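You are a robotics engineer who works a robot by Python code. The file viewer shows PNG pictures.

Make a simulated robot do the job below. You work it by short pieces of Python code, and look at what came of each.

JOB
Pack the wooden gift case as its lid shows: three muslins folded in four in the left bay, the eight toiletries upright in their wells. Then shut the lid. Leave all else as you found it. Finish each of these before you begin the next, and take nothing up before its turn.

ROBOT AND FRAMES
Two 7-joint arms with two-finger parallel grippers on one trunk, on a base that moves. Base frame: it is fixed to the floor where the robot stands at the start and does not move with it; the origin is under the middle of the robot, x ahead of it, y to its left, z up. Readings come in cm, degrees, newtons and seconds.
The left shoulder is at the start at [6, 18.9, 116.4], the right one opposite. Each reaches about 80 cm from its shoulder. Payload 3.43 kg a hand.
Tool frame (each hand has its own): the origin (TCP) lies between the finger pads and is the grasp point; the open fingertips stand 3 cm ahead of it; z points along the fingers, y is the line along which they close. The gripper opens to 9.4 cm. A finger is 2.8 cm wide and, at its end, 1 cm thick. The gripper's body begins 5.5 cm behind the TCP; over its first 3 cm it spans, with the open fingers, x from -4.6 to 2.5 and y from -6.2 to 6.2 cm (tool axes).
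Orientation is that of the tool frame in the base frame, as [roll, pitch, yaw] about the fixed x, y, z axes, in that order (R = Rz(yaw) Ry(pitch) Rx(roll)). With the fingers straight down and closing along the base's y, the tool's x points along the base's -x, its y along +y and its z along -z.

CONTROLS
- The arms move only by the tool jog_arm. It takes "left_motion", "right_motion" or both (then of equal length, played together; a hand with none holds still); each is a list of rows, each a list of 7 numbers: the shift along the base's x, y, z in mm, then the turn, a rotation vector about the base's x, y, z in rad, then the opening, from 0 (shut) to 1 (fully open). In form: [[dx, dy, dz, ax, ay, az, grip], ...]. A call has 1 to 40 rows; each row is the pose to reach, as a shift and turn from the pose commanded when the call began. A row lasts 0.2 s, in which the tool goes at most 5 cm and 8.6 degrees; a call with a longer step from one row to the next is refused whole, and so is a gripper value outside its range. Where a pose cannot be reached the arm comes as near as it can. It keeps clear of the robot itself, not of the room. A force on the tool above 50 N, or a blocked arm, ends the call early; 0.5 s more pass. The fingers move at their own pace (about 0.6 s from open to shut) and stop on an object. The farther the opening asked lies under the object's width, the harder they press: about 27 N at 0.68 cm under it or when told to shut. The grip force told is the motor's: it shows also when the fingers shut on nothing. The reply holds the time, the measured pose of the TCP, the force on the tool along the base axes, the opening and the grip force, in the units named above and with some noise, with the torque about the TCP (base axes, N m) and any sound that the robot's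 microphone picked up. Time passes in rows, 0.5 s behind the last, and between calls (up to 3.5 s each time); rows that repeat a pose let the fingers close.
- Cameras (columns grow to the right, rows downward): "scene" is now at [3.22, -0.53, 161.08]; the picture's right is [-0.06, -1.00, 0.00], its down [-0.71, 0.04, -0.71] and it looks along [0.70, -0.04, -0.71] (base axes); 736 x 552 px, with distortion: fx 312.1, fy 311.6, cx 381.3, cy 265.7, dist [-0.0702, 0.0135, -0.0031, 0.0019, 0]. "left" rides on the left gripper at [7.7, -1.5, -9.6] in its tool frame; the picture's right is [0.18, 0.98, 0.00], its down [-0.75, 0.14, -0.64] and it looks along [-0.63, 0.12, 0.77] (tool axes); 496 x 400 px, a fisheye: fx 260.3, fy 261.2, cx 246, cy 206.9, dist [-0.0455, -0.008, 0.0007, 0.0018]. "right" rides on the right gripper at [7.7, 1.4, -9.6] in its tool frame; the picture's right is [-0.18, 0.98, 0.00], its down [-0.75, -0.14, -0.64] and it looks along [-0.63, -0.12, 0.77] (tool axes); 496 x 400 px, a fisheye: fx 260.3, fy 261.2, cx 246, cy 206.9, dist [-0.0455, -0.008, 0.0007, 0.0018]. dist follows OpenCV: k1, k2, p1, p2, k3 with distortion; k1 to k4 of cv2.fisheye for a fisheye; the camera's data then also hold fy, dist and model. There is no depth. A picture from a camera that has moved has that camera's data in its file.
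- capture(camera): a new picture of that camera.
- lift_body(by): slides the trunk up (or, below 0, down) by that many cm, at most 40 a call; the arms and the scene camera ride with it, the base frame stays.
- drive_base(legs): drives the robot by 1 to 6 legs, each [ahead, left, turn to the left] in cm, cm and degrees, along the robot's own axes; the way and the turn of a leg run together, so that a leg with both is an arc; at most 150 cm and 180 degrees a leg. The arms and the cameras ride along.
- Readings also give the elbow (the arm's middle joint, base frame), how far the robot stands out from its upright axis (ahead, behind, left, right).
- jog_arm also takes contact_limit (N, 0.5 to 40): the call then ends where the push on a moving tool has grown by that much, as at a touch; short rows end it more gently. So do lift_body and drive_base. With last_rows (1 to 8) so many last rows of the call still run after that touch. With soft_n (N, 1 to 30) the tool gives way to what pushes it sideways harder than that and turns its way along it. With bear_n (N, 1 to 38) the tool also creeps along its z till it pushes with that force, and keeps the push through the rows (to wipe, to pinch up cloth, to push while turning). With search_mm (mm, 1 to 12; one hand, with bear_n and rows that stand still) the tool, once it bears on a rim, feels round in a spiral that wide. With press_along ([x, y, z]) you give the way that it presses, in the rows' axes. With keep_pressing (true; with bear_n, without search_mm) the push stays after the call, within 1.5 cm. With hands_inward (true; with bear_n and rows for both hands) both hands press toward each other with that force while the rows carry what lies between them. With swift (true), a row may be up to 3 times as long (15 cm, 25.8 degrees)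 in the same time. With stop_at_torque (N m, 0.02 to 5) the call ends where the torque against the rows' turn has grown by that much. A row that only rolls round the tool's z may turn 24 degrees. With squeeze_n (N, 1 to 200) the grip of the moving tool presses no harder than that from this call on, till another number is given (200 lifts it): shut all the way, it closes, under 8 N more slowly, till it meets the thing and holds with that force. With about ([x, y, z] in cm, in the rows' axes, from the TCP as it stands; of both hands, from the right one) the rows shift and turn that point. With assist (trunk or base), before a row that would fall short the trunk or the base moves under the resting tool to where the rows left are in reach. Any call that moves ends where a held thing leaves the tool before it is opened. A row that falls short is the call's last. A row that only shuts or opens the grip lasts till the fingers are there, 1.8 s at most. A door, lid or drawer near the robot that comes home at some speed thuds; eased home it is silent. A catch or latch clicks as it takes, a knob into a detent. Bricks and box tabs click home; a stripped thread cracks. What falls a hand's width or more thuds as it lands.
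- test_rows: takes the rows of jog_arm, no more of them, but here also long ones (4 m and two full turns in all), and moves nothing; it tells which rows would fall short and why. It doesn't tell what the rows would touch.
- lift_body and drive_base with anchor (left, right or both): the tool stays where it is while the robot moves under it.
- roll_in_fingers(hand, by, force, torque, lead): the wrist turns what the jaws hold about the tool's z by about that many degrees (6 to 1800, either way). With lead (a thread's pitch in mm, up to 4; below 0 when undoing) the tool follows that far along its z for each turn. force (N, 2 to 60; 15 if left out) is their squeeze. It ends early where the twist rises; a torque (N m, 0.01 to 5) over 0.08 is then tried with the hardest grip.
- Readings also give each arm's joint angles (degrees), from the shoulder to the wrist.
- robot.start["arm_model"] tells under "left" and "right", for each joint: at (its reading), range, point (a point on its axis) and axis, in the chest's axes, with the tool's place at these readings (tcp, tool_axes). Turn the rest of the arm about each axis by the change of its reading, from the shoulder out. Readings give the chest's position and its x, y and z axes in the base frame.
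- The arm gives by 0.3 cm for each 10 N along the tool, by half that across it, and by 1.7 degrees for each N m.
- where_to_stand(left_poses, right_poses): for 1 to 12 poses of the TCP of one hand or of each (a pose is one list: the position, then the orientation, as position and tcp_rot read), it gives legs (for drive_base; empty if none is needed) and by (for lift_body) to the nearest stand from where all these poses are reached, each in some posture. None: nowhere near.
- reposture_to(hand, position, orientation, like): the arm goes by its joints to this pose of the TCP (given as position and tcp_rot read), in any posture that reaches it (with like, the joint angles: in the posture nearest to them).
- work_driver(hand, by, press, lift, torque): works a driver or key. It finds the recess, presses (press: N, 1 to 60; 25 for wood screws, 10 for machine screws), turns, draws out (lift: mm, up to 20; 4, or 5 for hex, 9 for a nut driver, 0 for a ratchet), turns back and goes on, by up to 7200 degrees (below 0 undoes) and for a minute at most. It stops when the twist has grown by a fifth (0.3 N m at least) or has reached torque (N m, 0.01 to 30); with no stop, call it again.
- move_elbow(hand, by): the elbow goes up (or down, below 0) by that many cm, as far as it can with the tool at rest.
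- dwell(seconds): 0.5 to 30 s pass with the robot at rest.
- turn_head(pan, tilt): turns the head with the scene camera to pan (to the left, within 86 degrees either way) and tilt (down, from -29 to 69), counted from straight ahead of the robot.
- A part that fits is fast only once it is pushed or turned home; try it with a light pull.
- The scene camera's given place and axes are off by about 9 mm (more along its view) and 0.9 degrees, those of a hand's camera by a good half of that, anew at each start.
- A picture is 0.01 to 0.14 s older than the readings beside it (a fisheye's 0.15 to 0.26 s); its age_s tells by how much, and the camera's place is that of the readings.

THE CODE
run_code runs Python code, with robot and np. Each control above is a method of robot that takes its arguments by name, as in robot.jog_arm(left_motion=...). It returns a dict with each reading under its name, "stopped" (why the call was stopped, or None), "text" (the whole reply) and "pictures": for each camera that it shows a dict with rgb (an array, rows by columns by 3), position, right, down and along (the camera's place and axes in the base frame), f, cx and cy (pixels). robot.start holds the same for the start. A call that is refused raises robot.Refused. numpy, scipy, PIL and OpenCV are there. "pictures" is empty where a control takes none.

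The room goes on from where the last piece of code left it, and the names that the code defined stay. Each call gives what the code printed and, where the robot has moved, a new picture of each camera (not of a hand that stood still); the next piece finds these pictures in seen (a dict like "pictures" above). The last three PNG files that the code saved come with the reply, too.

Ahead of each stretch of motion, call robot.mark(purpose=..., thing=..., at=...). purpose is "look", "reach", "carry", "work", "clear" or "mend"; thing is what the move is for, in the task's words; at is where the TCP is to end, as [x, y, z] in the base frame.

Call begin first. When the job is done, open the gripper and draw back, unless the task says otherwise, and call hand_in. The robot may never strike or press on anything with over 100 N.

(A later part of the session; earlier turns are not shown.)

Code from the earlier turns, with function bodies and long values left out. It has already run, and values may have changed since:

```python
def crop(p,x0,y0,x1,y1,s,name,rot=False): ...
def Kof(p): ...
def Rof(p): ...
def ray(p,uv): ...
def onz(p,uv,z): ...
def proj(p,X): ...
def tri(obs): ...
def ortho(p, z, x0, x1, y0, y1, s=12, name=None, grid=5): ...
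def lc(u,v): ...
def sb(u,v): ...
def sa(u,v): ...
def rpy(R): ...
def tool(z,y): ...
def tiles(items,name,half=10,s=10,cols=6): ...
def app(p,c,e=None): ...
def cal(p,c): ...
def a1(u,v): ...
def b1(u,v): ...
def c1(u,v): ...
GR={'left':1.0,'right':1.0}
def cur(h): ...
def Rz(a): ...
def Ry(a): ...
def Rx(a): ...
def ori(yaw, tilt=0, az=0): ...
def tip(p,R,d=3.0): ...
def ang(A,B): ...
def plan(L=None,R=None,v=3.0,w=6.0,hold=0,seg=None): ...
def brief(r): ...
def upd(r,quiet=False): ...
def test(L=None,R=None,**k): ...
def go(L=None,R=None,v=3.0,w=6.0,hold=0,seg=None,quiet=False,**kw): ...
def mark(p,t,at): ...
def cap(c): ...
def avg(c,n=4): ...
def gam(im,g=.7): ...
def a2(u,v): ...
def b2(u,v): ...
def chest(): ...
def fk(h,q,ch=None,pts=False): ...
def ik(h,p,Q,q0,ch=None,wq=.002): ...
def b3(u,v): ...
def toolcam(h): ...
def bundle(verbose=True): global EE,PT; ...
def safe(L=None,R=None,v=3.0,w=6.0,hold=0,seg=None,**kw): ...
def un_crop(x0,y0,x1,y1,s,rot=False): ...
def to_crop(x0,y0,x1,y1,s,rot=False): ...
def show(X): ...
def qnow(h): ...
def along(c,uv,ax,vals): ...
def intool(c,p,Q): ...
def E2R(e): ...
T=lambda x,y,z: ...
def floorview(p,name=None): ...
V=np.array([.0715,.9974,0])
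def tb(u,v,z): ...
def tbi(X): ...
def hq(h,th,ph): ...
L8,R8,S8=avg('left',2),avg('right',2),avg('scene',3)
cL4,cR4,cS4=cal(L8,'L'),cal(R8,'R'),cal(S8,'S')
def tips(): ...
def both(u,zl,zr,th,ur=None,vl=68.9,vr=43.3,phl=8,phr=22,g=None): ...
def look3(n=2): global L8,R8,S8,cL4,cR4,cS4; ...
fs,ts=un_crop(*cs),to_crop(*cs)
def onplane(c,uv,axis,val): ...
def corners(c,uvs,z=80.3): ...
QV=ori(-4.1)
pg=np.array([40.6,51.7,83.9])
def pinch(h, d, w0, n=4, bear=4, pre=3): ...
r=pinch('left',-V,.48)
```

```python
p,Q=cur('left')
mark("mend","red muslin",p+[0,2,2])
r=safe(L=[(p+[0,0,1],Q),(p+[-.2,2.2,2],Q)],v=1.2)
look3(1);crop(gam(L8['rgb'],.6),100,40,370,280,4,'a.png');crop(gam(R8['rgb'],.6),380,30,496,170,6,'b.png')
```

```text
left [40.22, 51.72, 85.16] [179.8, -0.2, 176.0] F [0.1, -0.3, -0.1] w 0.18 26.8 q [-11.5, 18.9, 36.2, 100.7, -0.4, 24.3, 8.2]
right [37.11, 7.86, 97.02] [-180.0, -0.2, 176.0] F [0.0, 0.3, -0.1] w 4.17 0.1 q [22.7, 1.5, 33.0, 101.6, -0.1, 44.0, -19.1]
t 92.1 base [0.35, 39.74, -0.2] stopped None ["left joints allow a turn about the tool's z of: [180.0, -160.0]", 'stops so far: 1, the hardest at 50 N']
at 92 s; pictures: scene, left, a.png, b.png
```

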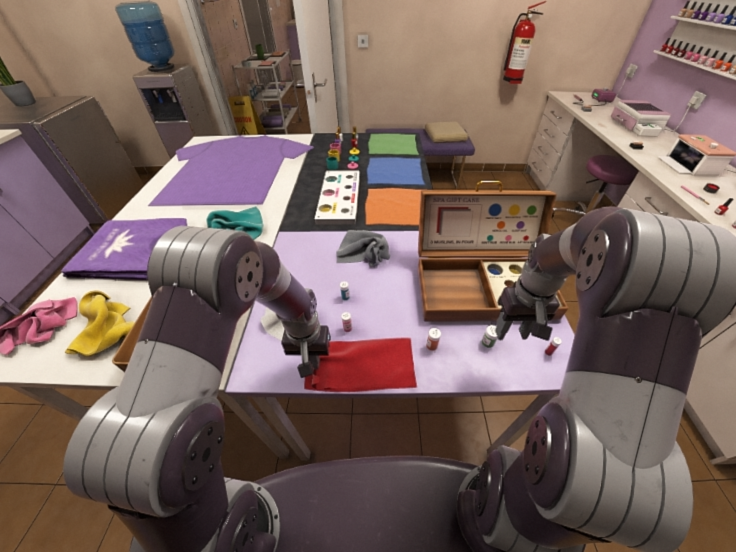

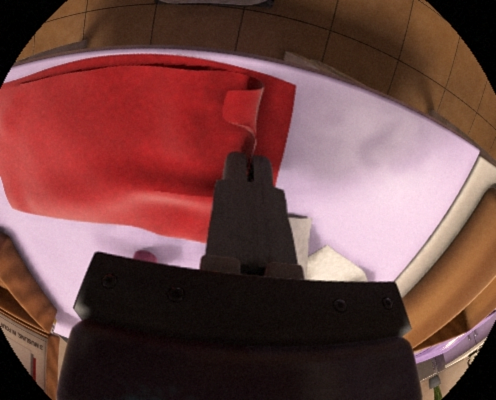

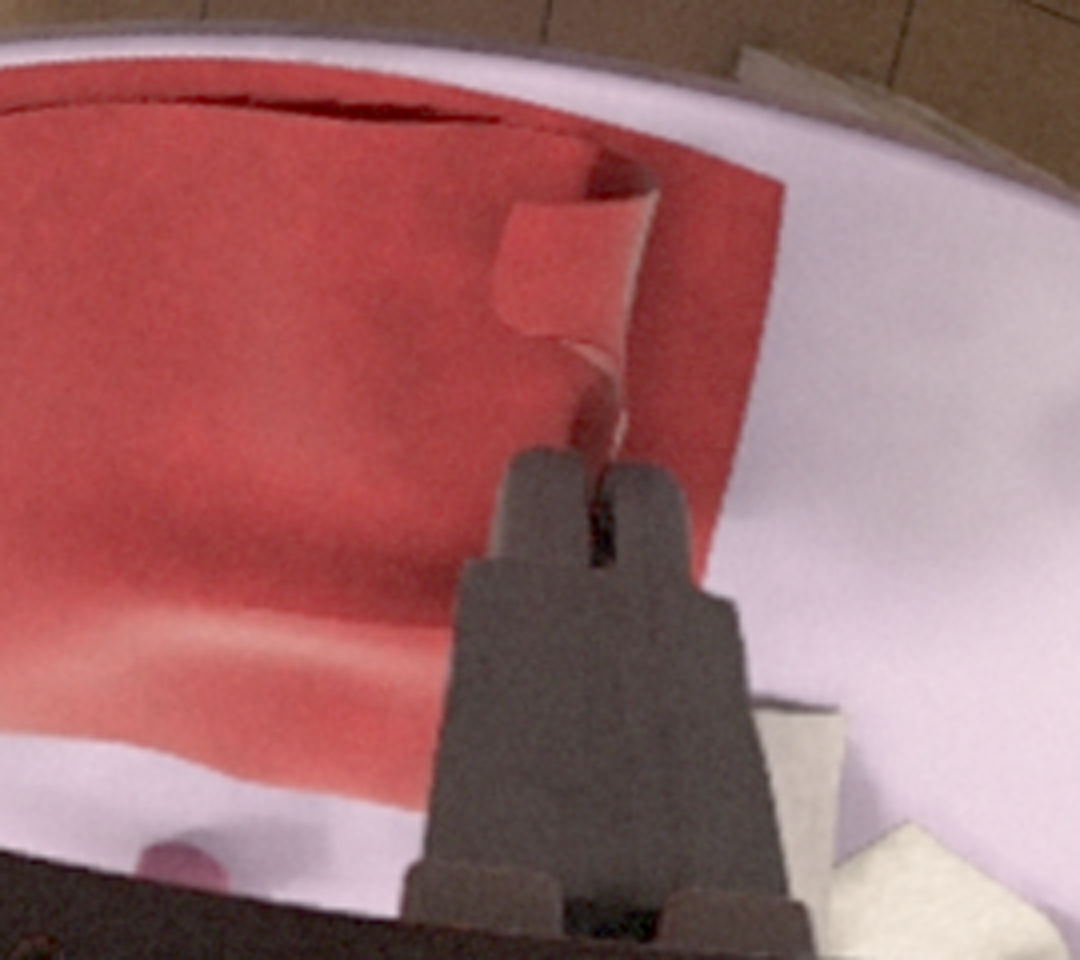

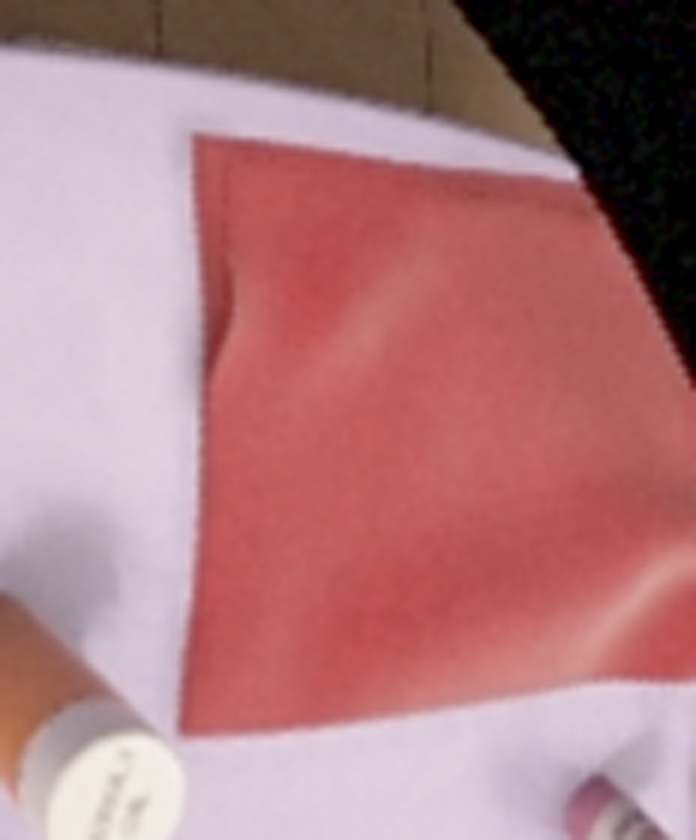

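```python
look3(3)
ortho(cL4,80.2,30,54,30,62,36,'a.png',grid=2)
ortho(cS4,80.2,28,56,20,62,26,'b.png',grid=2);
```

```text
at 92 s; pictures: a.png, b.png
```

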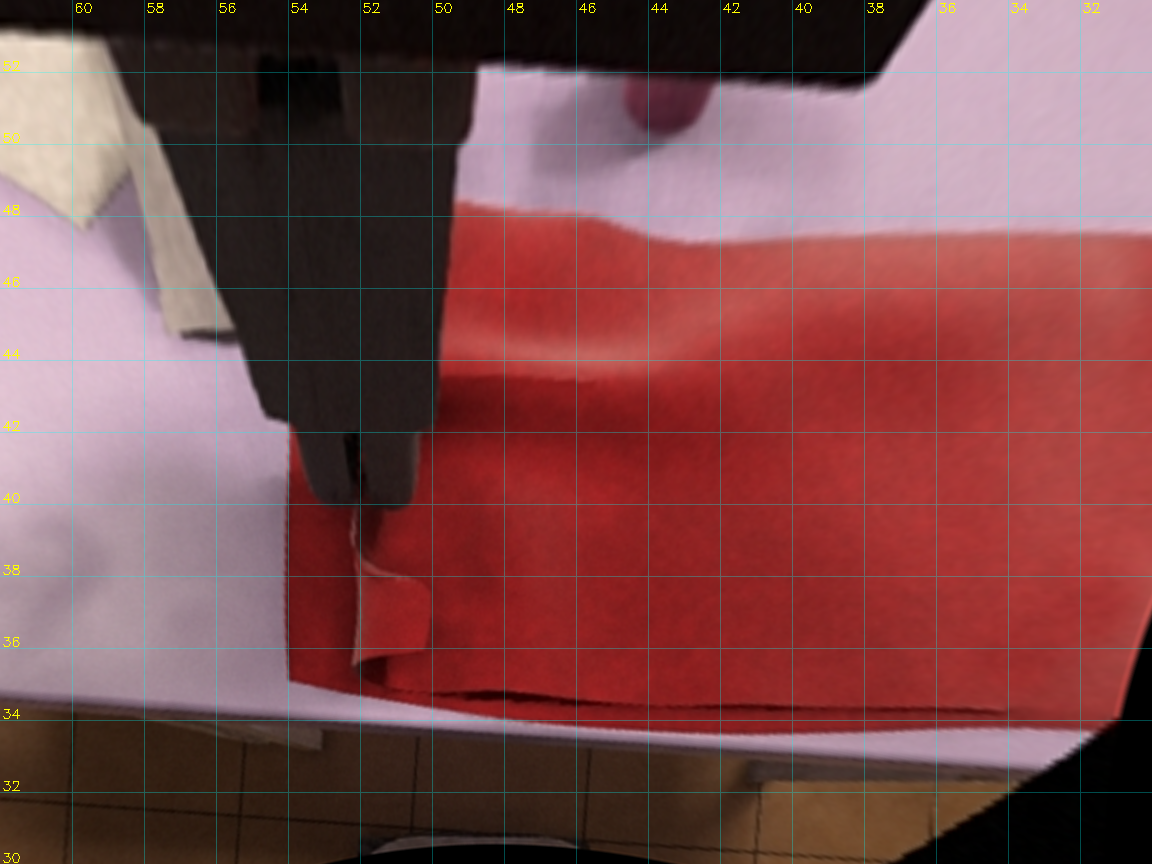

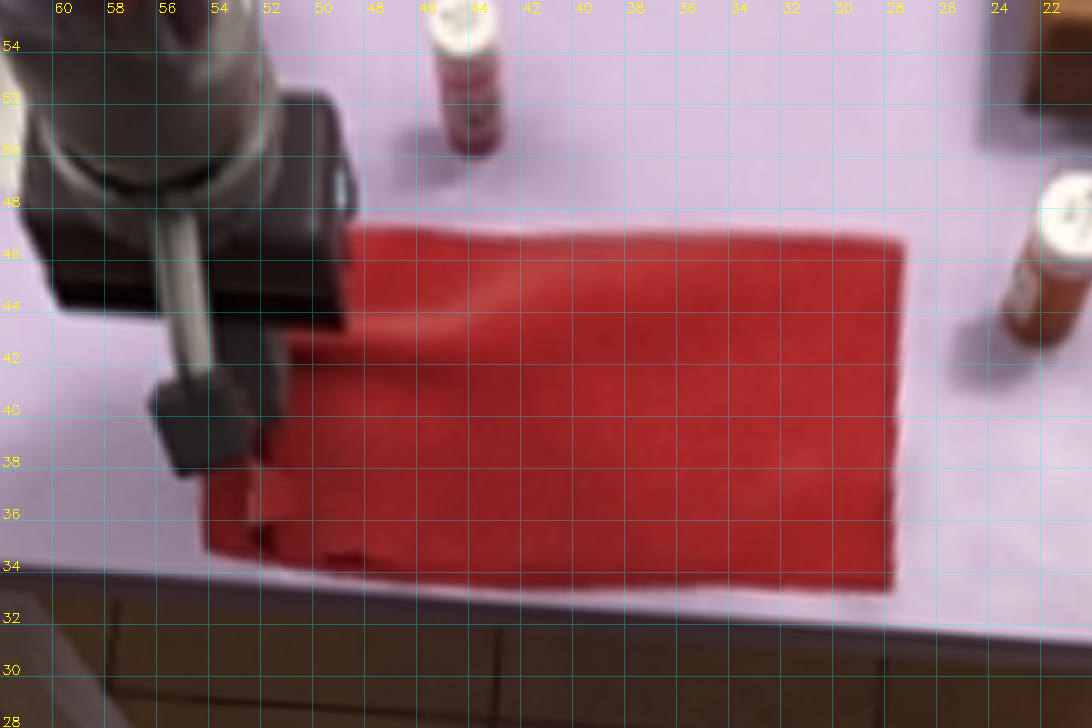

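```python
mark("mend","red muslin",[40,53.1,83.2])
safe(L=[([40.1,53.1,83.8],QV)],v=1.0,quiet=True)
r=robot.jog_arm(left_motion=[[0,0,0,0,0,0,0]]*6,bear_n=10);upd(r)
look3(1);crop(gam(L8['rgb'],.6),100,40,370,280,4,'a.png')
```

```text
left [40.12, 53.12, 83.3] [179.8, 0.0, 176.0] F [-1.0, 1.5, 10.0] w 0.18 27.3 q [-9.2, 20.9, 37.8, 100.1, -0.5, 21.1, 6.1]
right [37.05, 7.86, 97.02] [-180.0, -0.2, 176.0] F [-0.2, 0.0, 0.2] w 4.17 0.1 q [22.6, 1.6, 33.0, 101.5, -0.1, 44.0, -19.0]
t 94.5 base [0.35, 39.74, -0.2] stopped None ["left joints allow a turn about the tool's z of: [170.0, -160.0]", 'stops so far: 1, the hardest at 50 N']
at 95 s; pictures: scene, left, a.png
```

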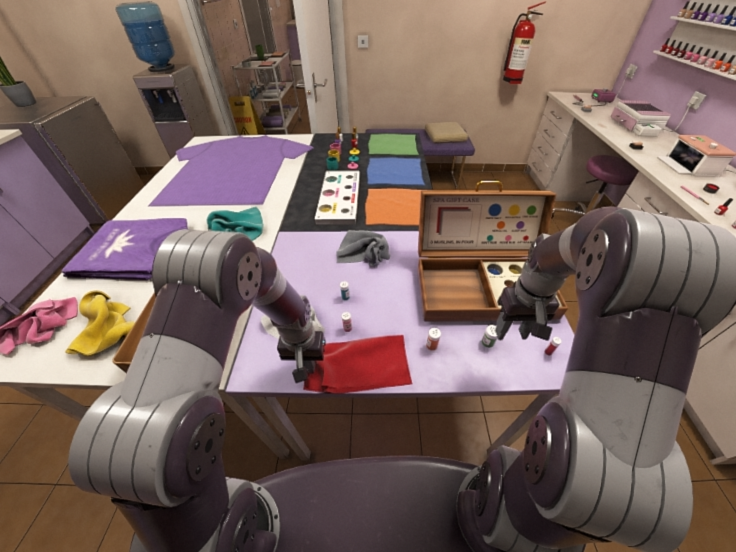

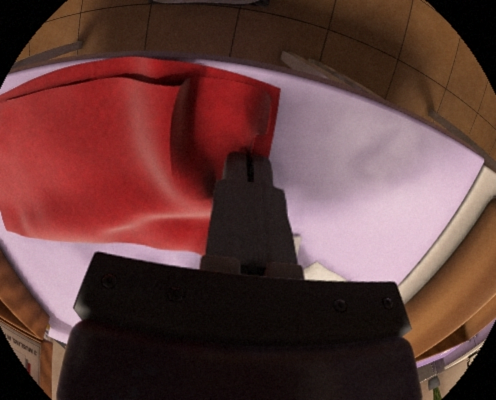

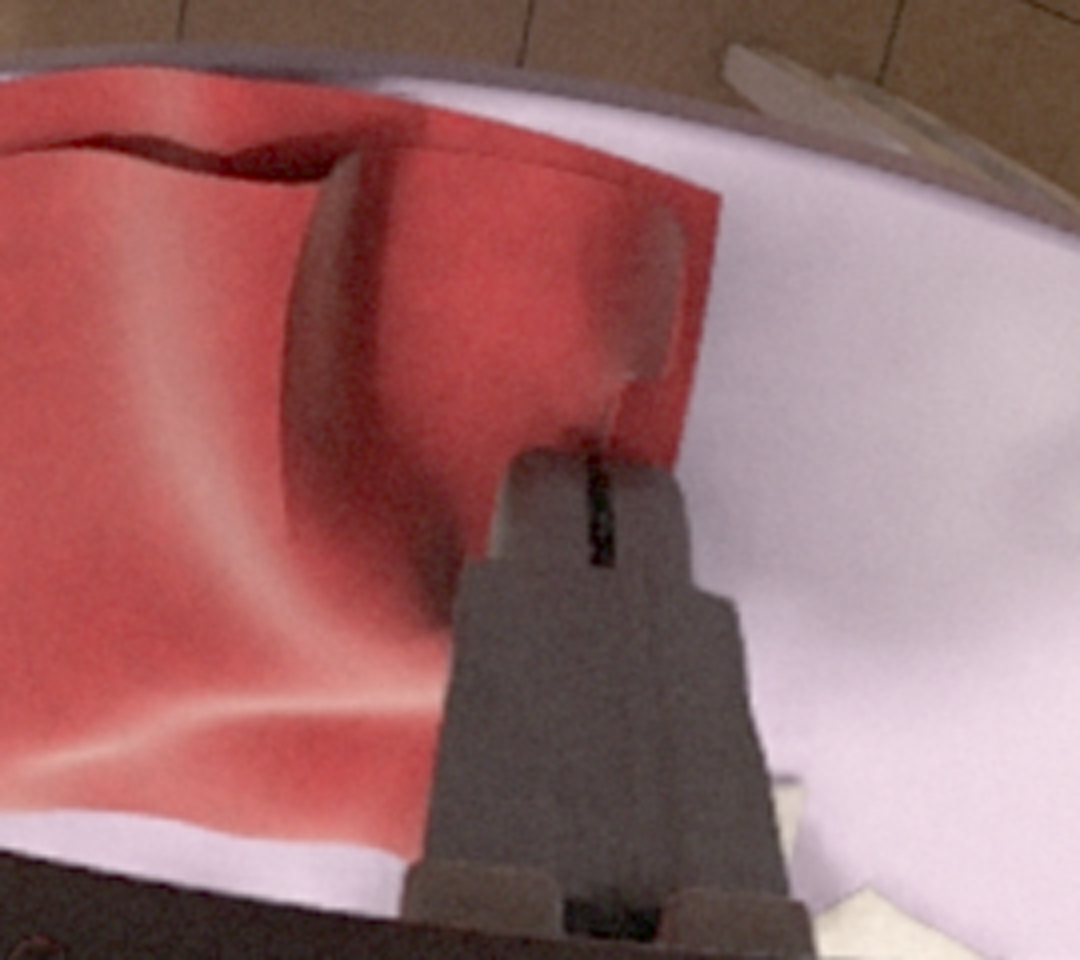

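```python
look3(3)
ortho(cL4,80.2,30,54,30,62,36,'a.png',grid=2)
ortho(cS4,80.2,28,56,20,62,26,'b.png',grid=2);crop(gam(R8['rgb'],.6),380,30,496,170,6,'c.png')
```

```text
at 95 s; pictures: a.png, b.png, c.png
```

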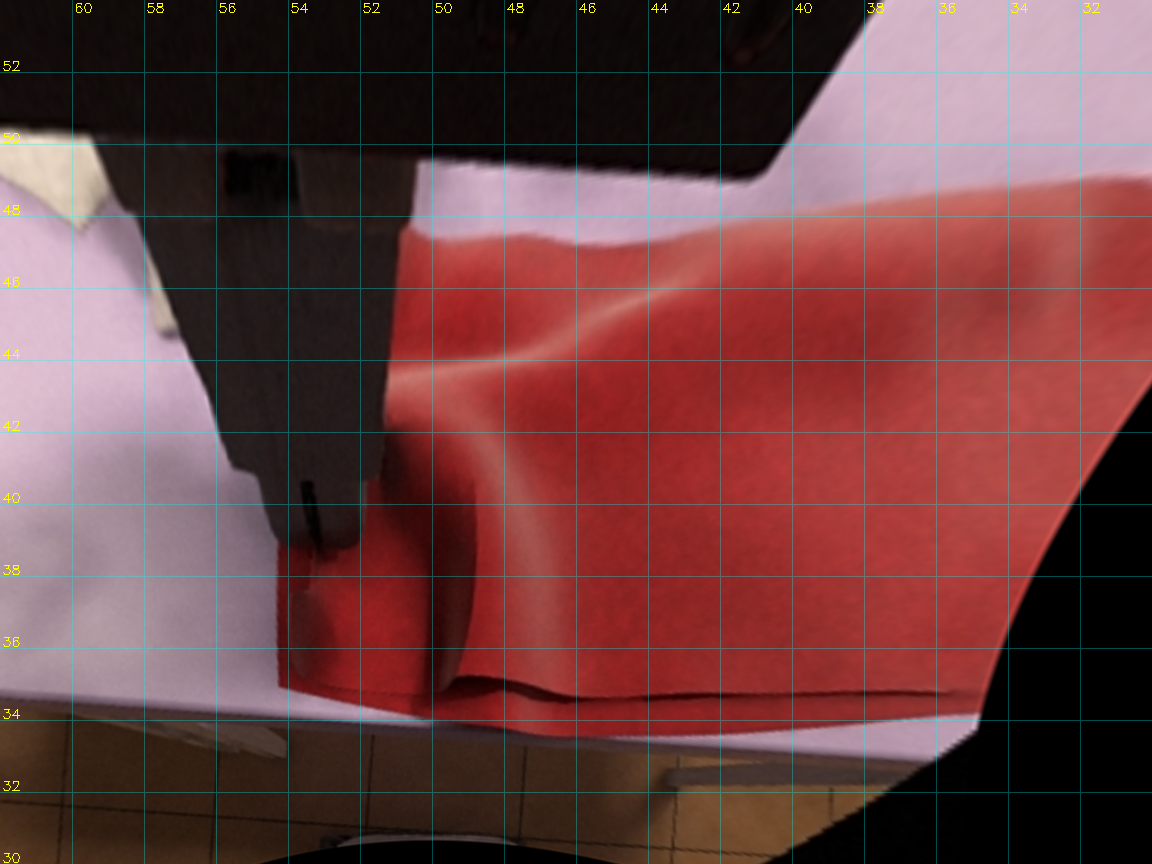

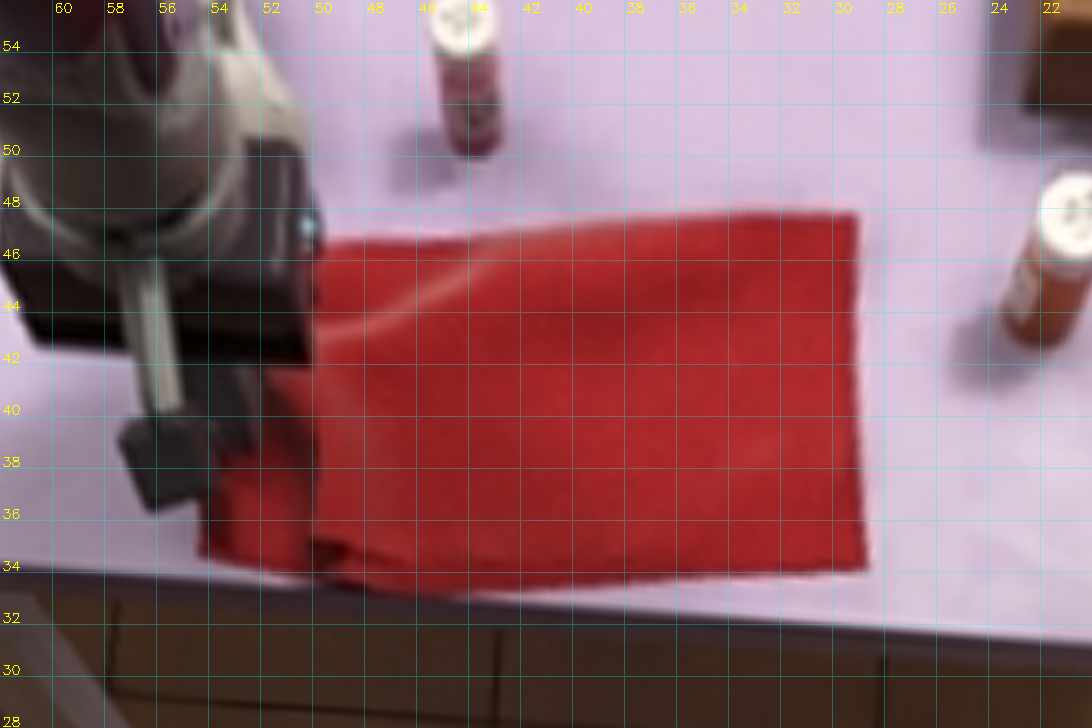

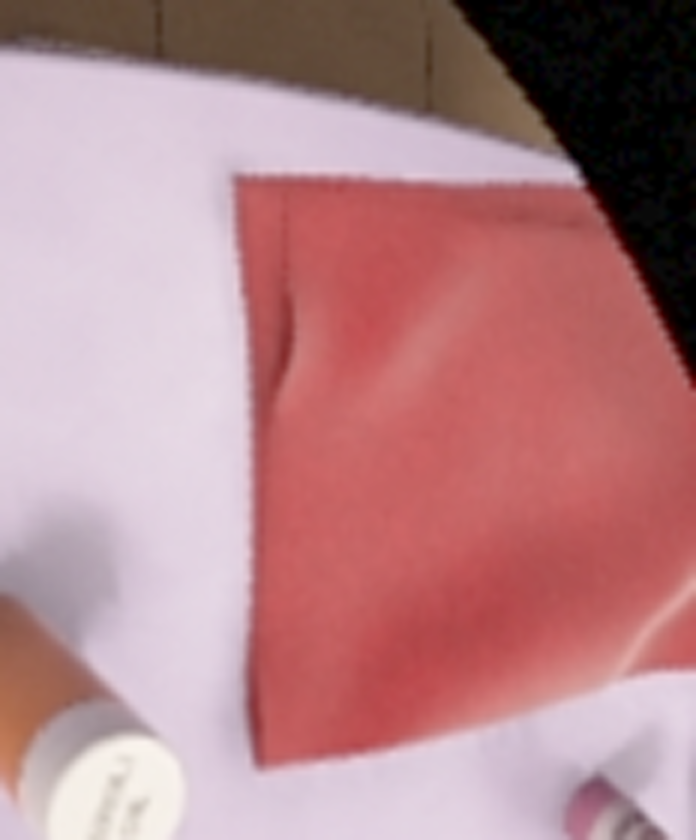

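```python
mark("mend","red muslin",[36,54.6,83.3])
rows=[[-41*f,17*f,0,0,0,0,0] for f in np.linspace(0,1,7)[1:]]
r=robot.jog_arm(left_motion=rows,bear_n=4);upd(r)
look3(2)
ortho(cL4,80.2,26,50,30,62,36,'a.png',grid=2)
ortho(cS4,80.2,26,54,20,62,26,'b.png',grid=2);
```

```text
left [36.12, 54.81, 83.31] [179.8, 0.1, 176.0] F [1.1, -0.9, 4.3] w 0.18 27.5 q [-7.3, 14.9, 41.3, 108.3, -0.5, 15.3, 4.1]
right [37.1, 7.85, 97.01] [-180.0, -0.2, 176.0] F [0.1, -0.2, 0.1] w 4.17 0.1 q [22.6, 1.6, 33.0, 101.5, -0.1, 44.1, -19.0]
t 96.2 base [0.35, 39.74, -0.2] stopped None ["left joints allow a turn about the tool's z of: [170.0, -170.0]", 'stops so far: 1, the hardest at 50 N']
at 96 s; pictures: scene, left, a.png, b.png
```

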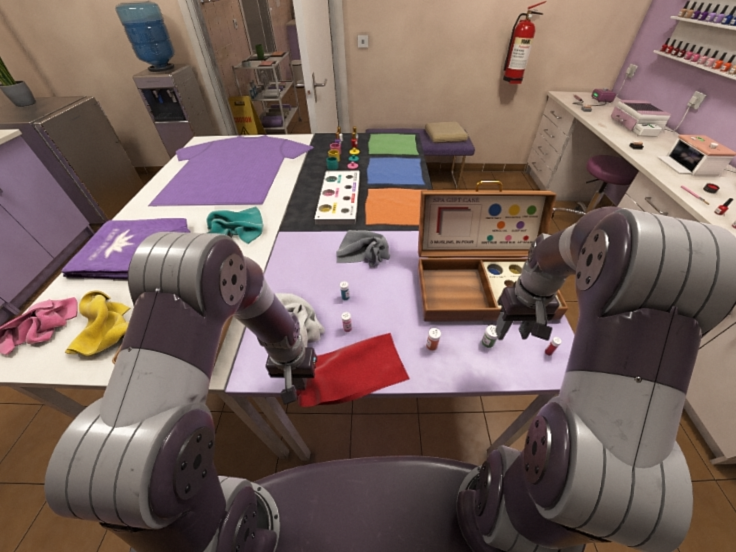

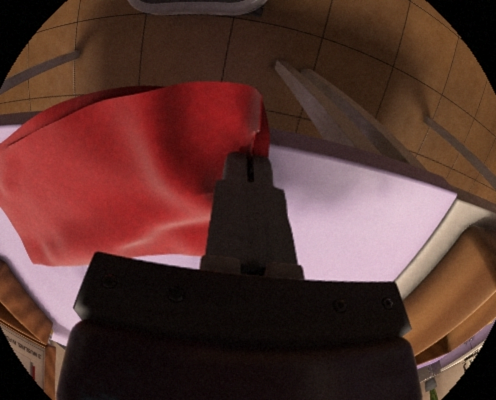

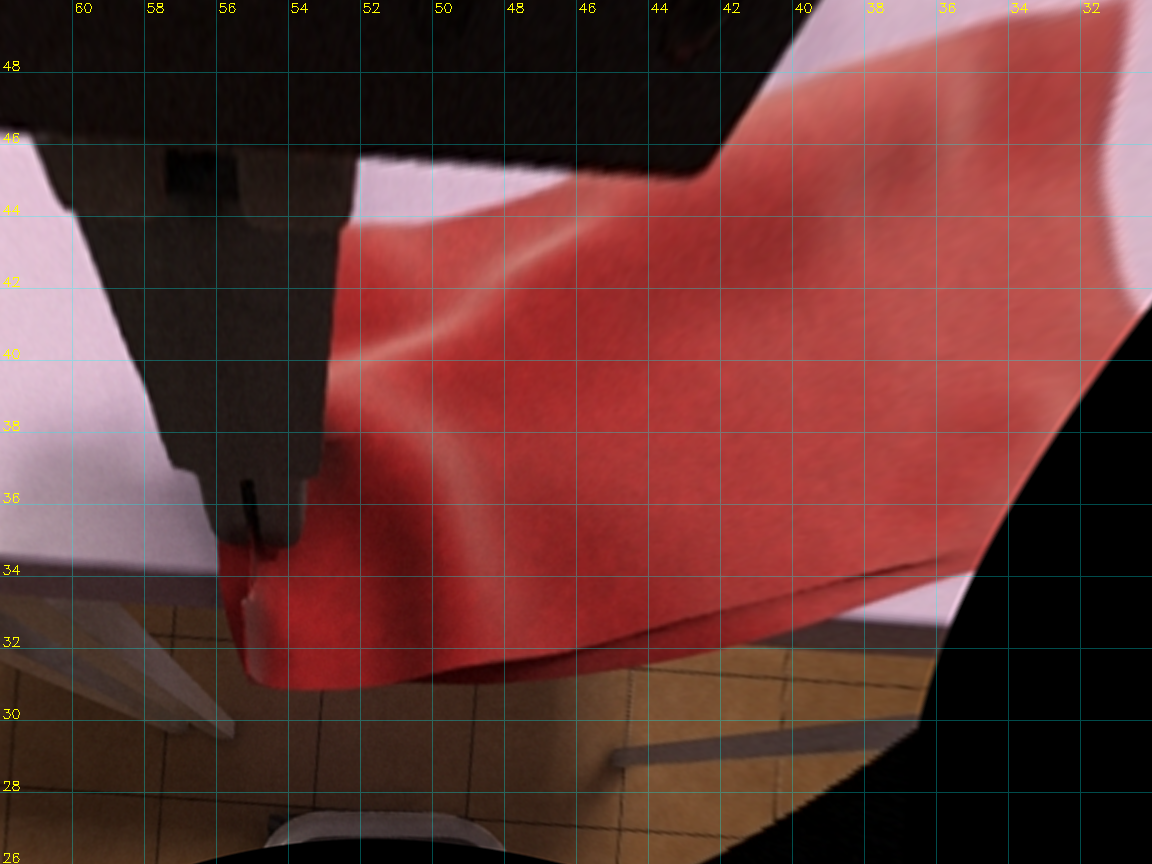

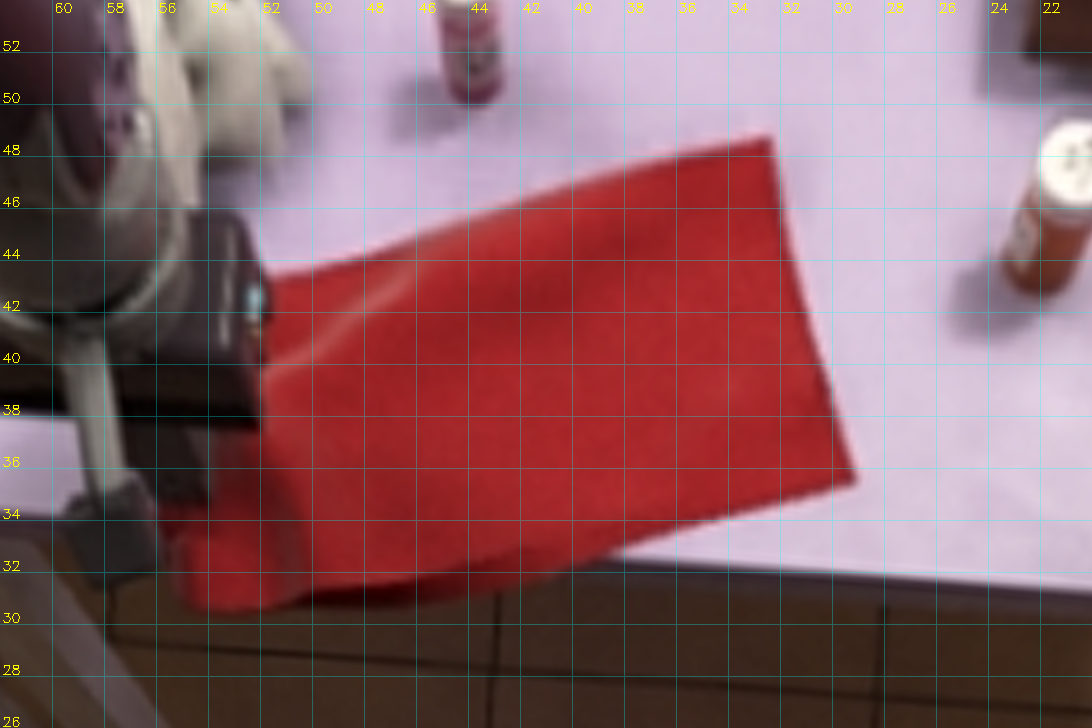

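```python
Qp=ori(10)
mark("reach","red muslin",[41.7,31.6,83.3])
safe(R=[([40,26,92],ori(5),.1),([41.7,31.6,87],Qp,0.),([41.7,31.6,84.2],Qp,0.)],v=[3,2.5,1.5])
look3(2);ortho(cR4,80.2,30,54,20,46,36,'a.png',grid=2);
```

```text
left [36.09, 54.85, 83.31] [179.9, 0.0, 176.0] F [0.7, -1.0, 4.4] w 0.18 27.1 q [-7.3, 14.8, 41.3, 108.4, -0.4, 15.3, 4.1]
right [41.68, 31.67, 84.19] [-179.8, -0.1, -170.0] F [0.1, 0.7, 0.1] w 0.0 20.7 q [-17.3, 21.2, 40.0, 91.2, -0.4, 27.6, 7.2]
t 99.2 base [0.35, 39.74, -0.2] stopped None ["right joints allow a turn about the tool's z of: [160.0, -180.0]", 'stops so far: 1, the hardest at 50 N']
at 99 s; pictures: scene, right, a.png
```

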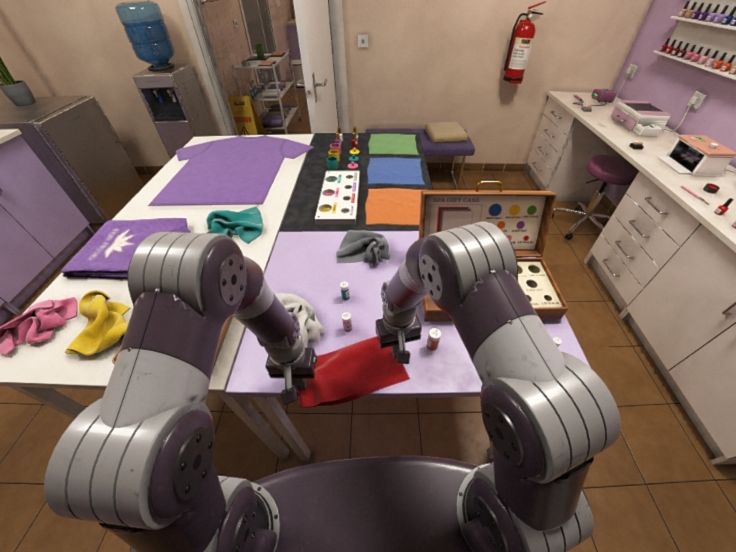

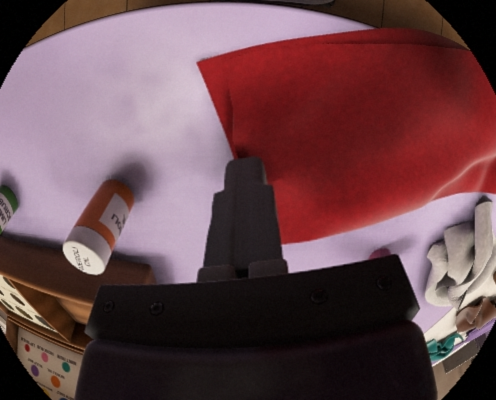

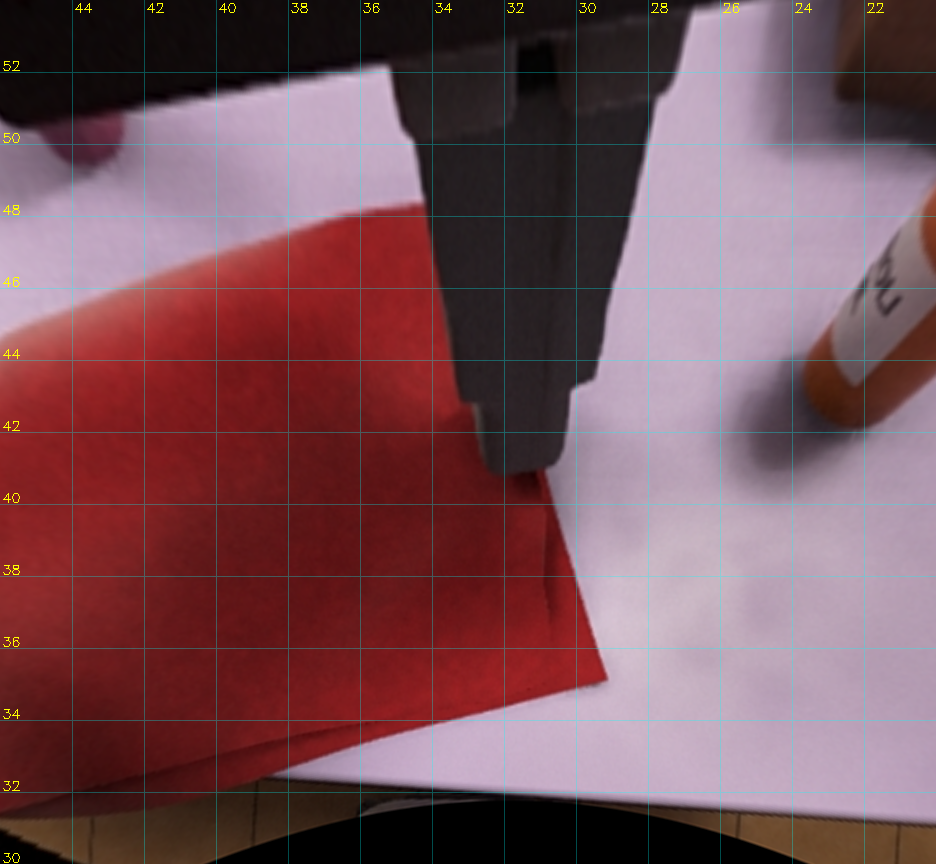

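```python
mark("work","red muslin",[35.4,30.7,83.2])
rows=[[0,5,-5,0,0,0,0]]*4
r=robot.jog_arm(right_motion=rows,bear_n=4);upd(r)
rows=[[-62*f,-14*f,0,0,0,-.27*f,0] for f in np.linspace(0,1,8)[1:]]
r=robot.jog_arm(right_motion=rows,bear_n=4);upd(r)
look3(2);ortho(cR4,80.2,26,50,22,56,32,'a.png',grid=2);ortho(cS4,80.2,26,54,20,62,26,'b.png',grid=2);
```

```text
left [36.08, 54.86, 83.31] [179.9, 0.0, 176.0] F [1.0, -1.0, 4.0] w 0.18 27.2 q [-7.3, 14.9, 41.3, 108.4, -0.5, 15.3, 4.1]
right [41.74, 32.18, 83.38] [-179.8, 0.0, -170.0] F [-0.4, -0.9, 6.0] w 0.0 20.8 q [-18.0, 22.7, 40.3, 90.2, -0.4, 26.8, 7.9]
t 100.2 base [0.35, 39.74, -0.2] stopped None ["right joints allow a turn about the tool's z of: [160.0, -180.0]", 'stops so far: 1, the hardest at 50 N']
left [36.08, 54.85, 83.3] [-180.0, 0.1, 175.9] F [1.0, -1.3, 5.1] w 0.18 27.1 q [-7.3, 14.8, 41.4, 108.4, -0.1, 15.2, 3.6]
right [35.61, 30.82, 83.34] [179.7, 0.4, 174.5] F [1.0, 1.1, 4.2] w 0.0 21.6 q [-18.8, 12.8, 46.0, 102.8, 0.4, 17.9, 23.6]
t 102.1 base [0.35, 39.74, -0.2] stopped None ["right joints allow a turn about the tool's z of: [140.0, -190.0]", 'stops so far: 1, the hardest at 50 N']
at 102 s; pictures: scene, right, a.png, b.png
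```

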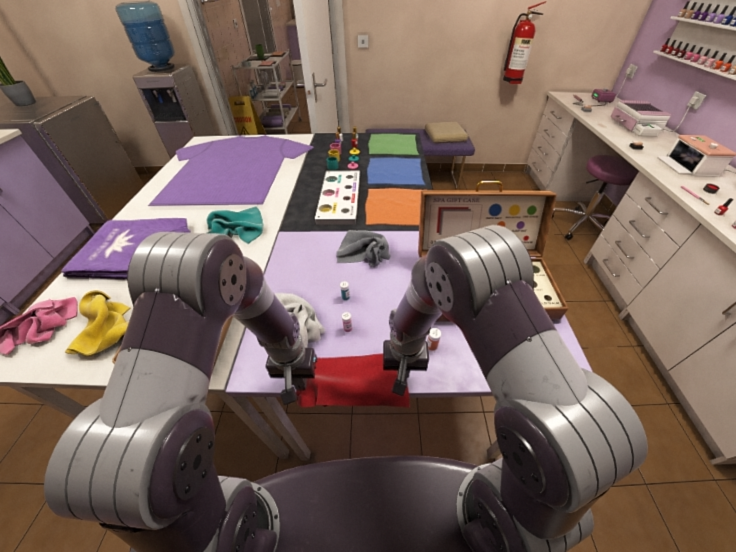

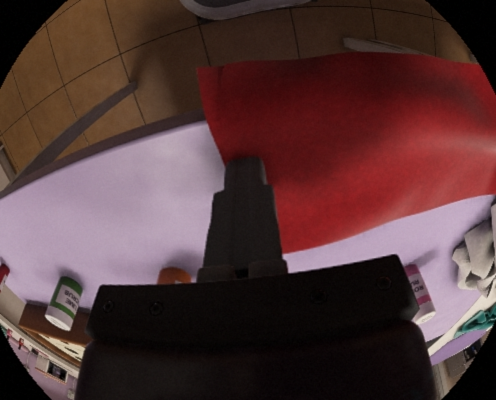

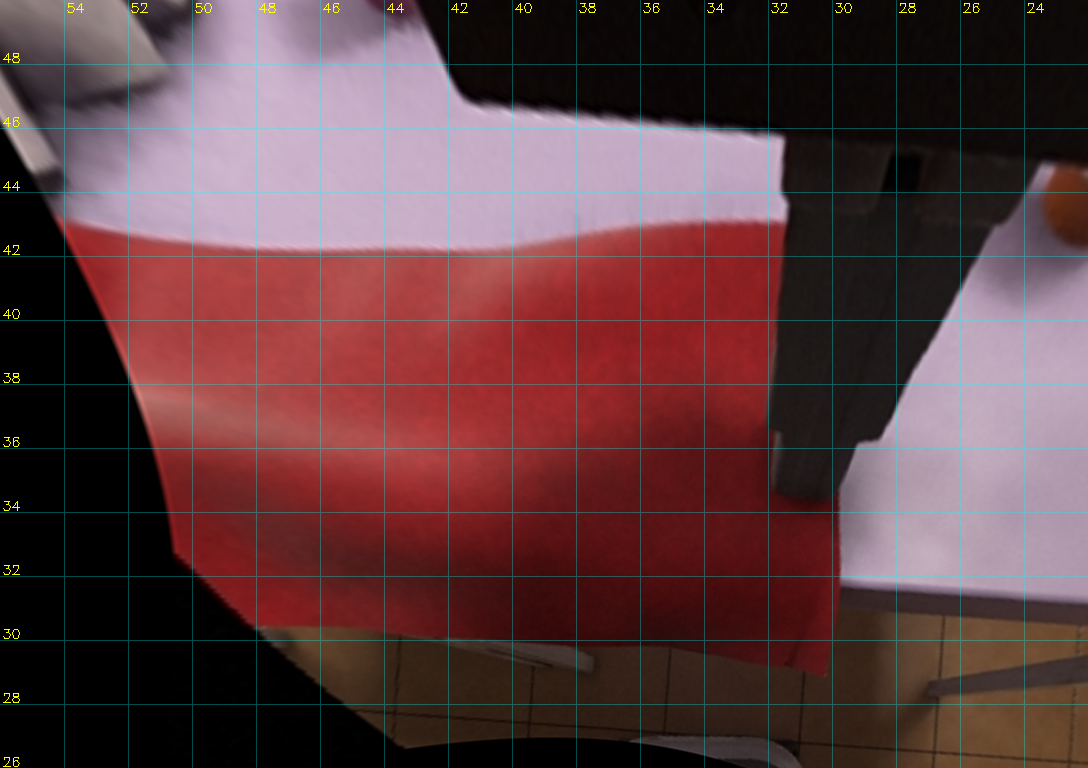

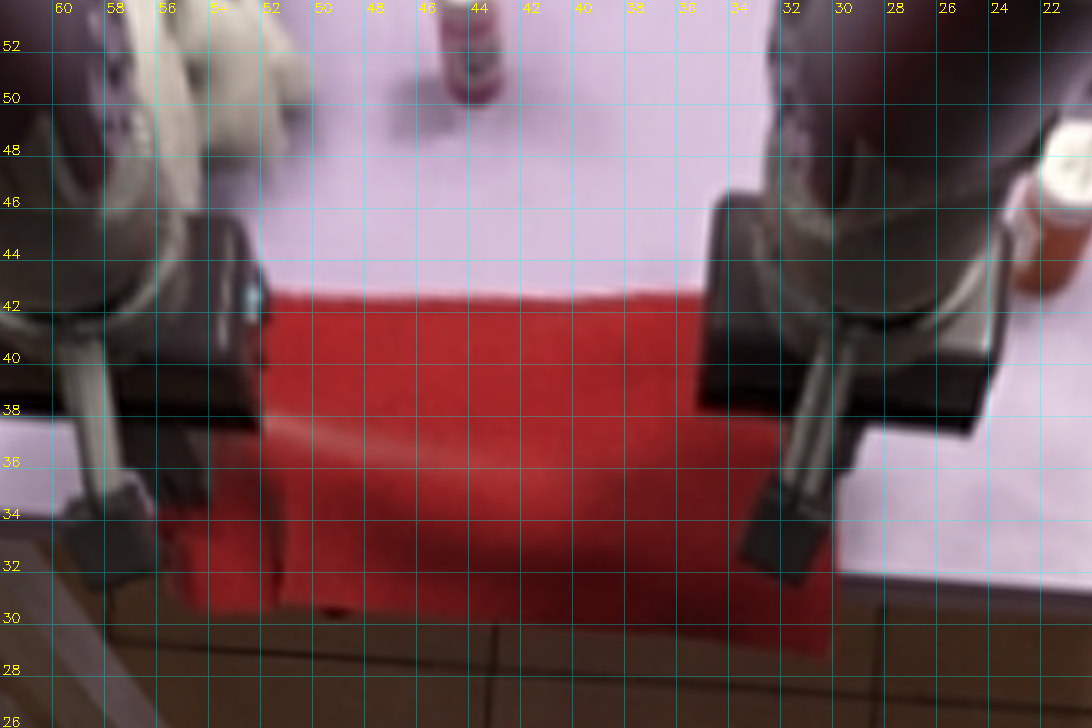

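```python
pl,Ql=cur('left');p,Q=cur('right')
mark("clear","red muslin",[44,68,103])
LW=[(pl+[0,0.2,.7],Ql,0.),(pl+[0,.3,.8],Ql,.22),(pl+[0,1.2,5],Ql,.3),([45,66,101],ori(-4,12),.4)]
RW=[(p+[0,0,.8],Q,0.),(p+[0,0,2],Q,.1),(p+[1,0,6],Q,.3),([42,33,95],ori(-4,8),.55)]
r=safe(L=LW,R=RW,seg=[1,2,2,5])
look3(3);ortho(cS4,80.2,26,54,20,62,26,'b.png',grid=2)
def flat(roll,pitch=10,az=-4.1):
    # fingers nearly level along az; roll 0 = camera on the right, 90 = below, 180 = on the left
    return Rz(az)@Ry(pitch)@Rx(roll)@tool([1,0,0],[0,0,-1])
print(flat(0).round(2))
c,C=chest()
arc=[(-6,71,0.5,0),(3.5,71.2,2,0),(3.5,69,6.5,40),(3.5,59.7,10.5,100),(3.5,50.7,5.5,155),(3.5,48.9,2.8,178)]
for bx,by in ((-18,44),(-22,44),(-18,50)):
    ch=(c+[bx-.35,by-39.74,0],C);q=np.array([-40,20,50,80,-40,-70,0.]);print(bx,by)
    for u,v,z,ro in arc:
        Q=flat(ro);q,e=ik('right',tip(tb(u,v,z),Q),Q,q,ch);print('   ',q,e)
```

```text
left [44.94, 65.98, 100.88] [179.1, 11.8, 176.0] F [0.2, 0.0, -0.2] w 3.72 0.2 q [12.2, 4.5, 24.3, 101.4, 3.7, 38.2, -18.3]
right [41.89, 32.97, 94.9] [179.8, 7.7, 176.0] F [-0.4, 0.2, -0.4] w 5.28 0.0 q [-20.5, 6.0, 34.2, 98.8, -5.3, 34.0, 28.4]
t 105.7 base [0.35, 39.74, -0.2] stopped None ["left joints allow a turn about the tool's z of: [150.0, -190.0]", "right joints allow a turn about the tool's z of: [140.0, -200.0]", 'stops so far: 1, the hardest at 50 N']
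[[-0.07 -0.17  0.98]
 [-1.    0.01 -0.07]
 [ 0.   -0.98 -0.17]]
-18 44
    [-62.  58.  38.  78.  67. -77. -96.] 0.0
    [ -50.   61.   32.   71.   57.  -71. -104.] 0.0
    [-48.  48.  39.  77.  55. -70. -63.] 0.0
    [-37.  28.  53.  88.  42. -72.   3.] 0.0
    [-22.  30.  65.  85.  26. -80.  65.] 0.0
    [-19.  34.  68.  80.  22. -82.  89.] 0.0
-22 44
    [-56.  60.  36.  74.  62. -75. -99.] 0.0
    [ -45.   65.   29.   65.   54.  -67. -107.] 0.0
    [-43.  52.  36.  71.  52. -66. -67.] 0.0
    [-33.  32.  50.  82.  40. -68.   0.] 0.0
    [-20.  34.  61.  79.  24. -75.  63.] 0.0
    [-16.  38.  63.  75.  20. -76.  87.] 0.0
-18 50
    [-56.  52.  46.  84.  60. -81. -88.] 0.0
    [-43.  55.  40.  77.  48. -74. -97.] 0.0
    [-41.  42.  46.  83.  46. -73. -57.] 0.0
    [-27.  25.  57.  94.  32. -76.   7.] 0.0
    [-10.  30.  65.  89.  13. -83.  66.] 0.0
    [ -6.  35.  66.  84.   9. -85.  89.] 0.0
at 106 s; pictures: scene, right, left, b.png
```

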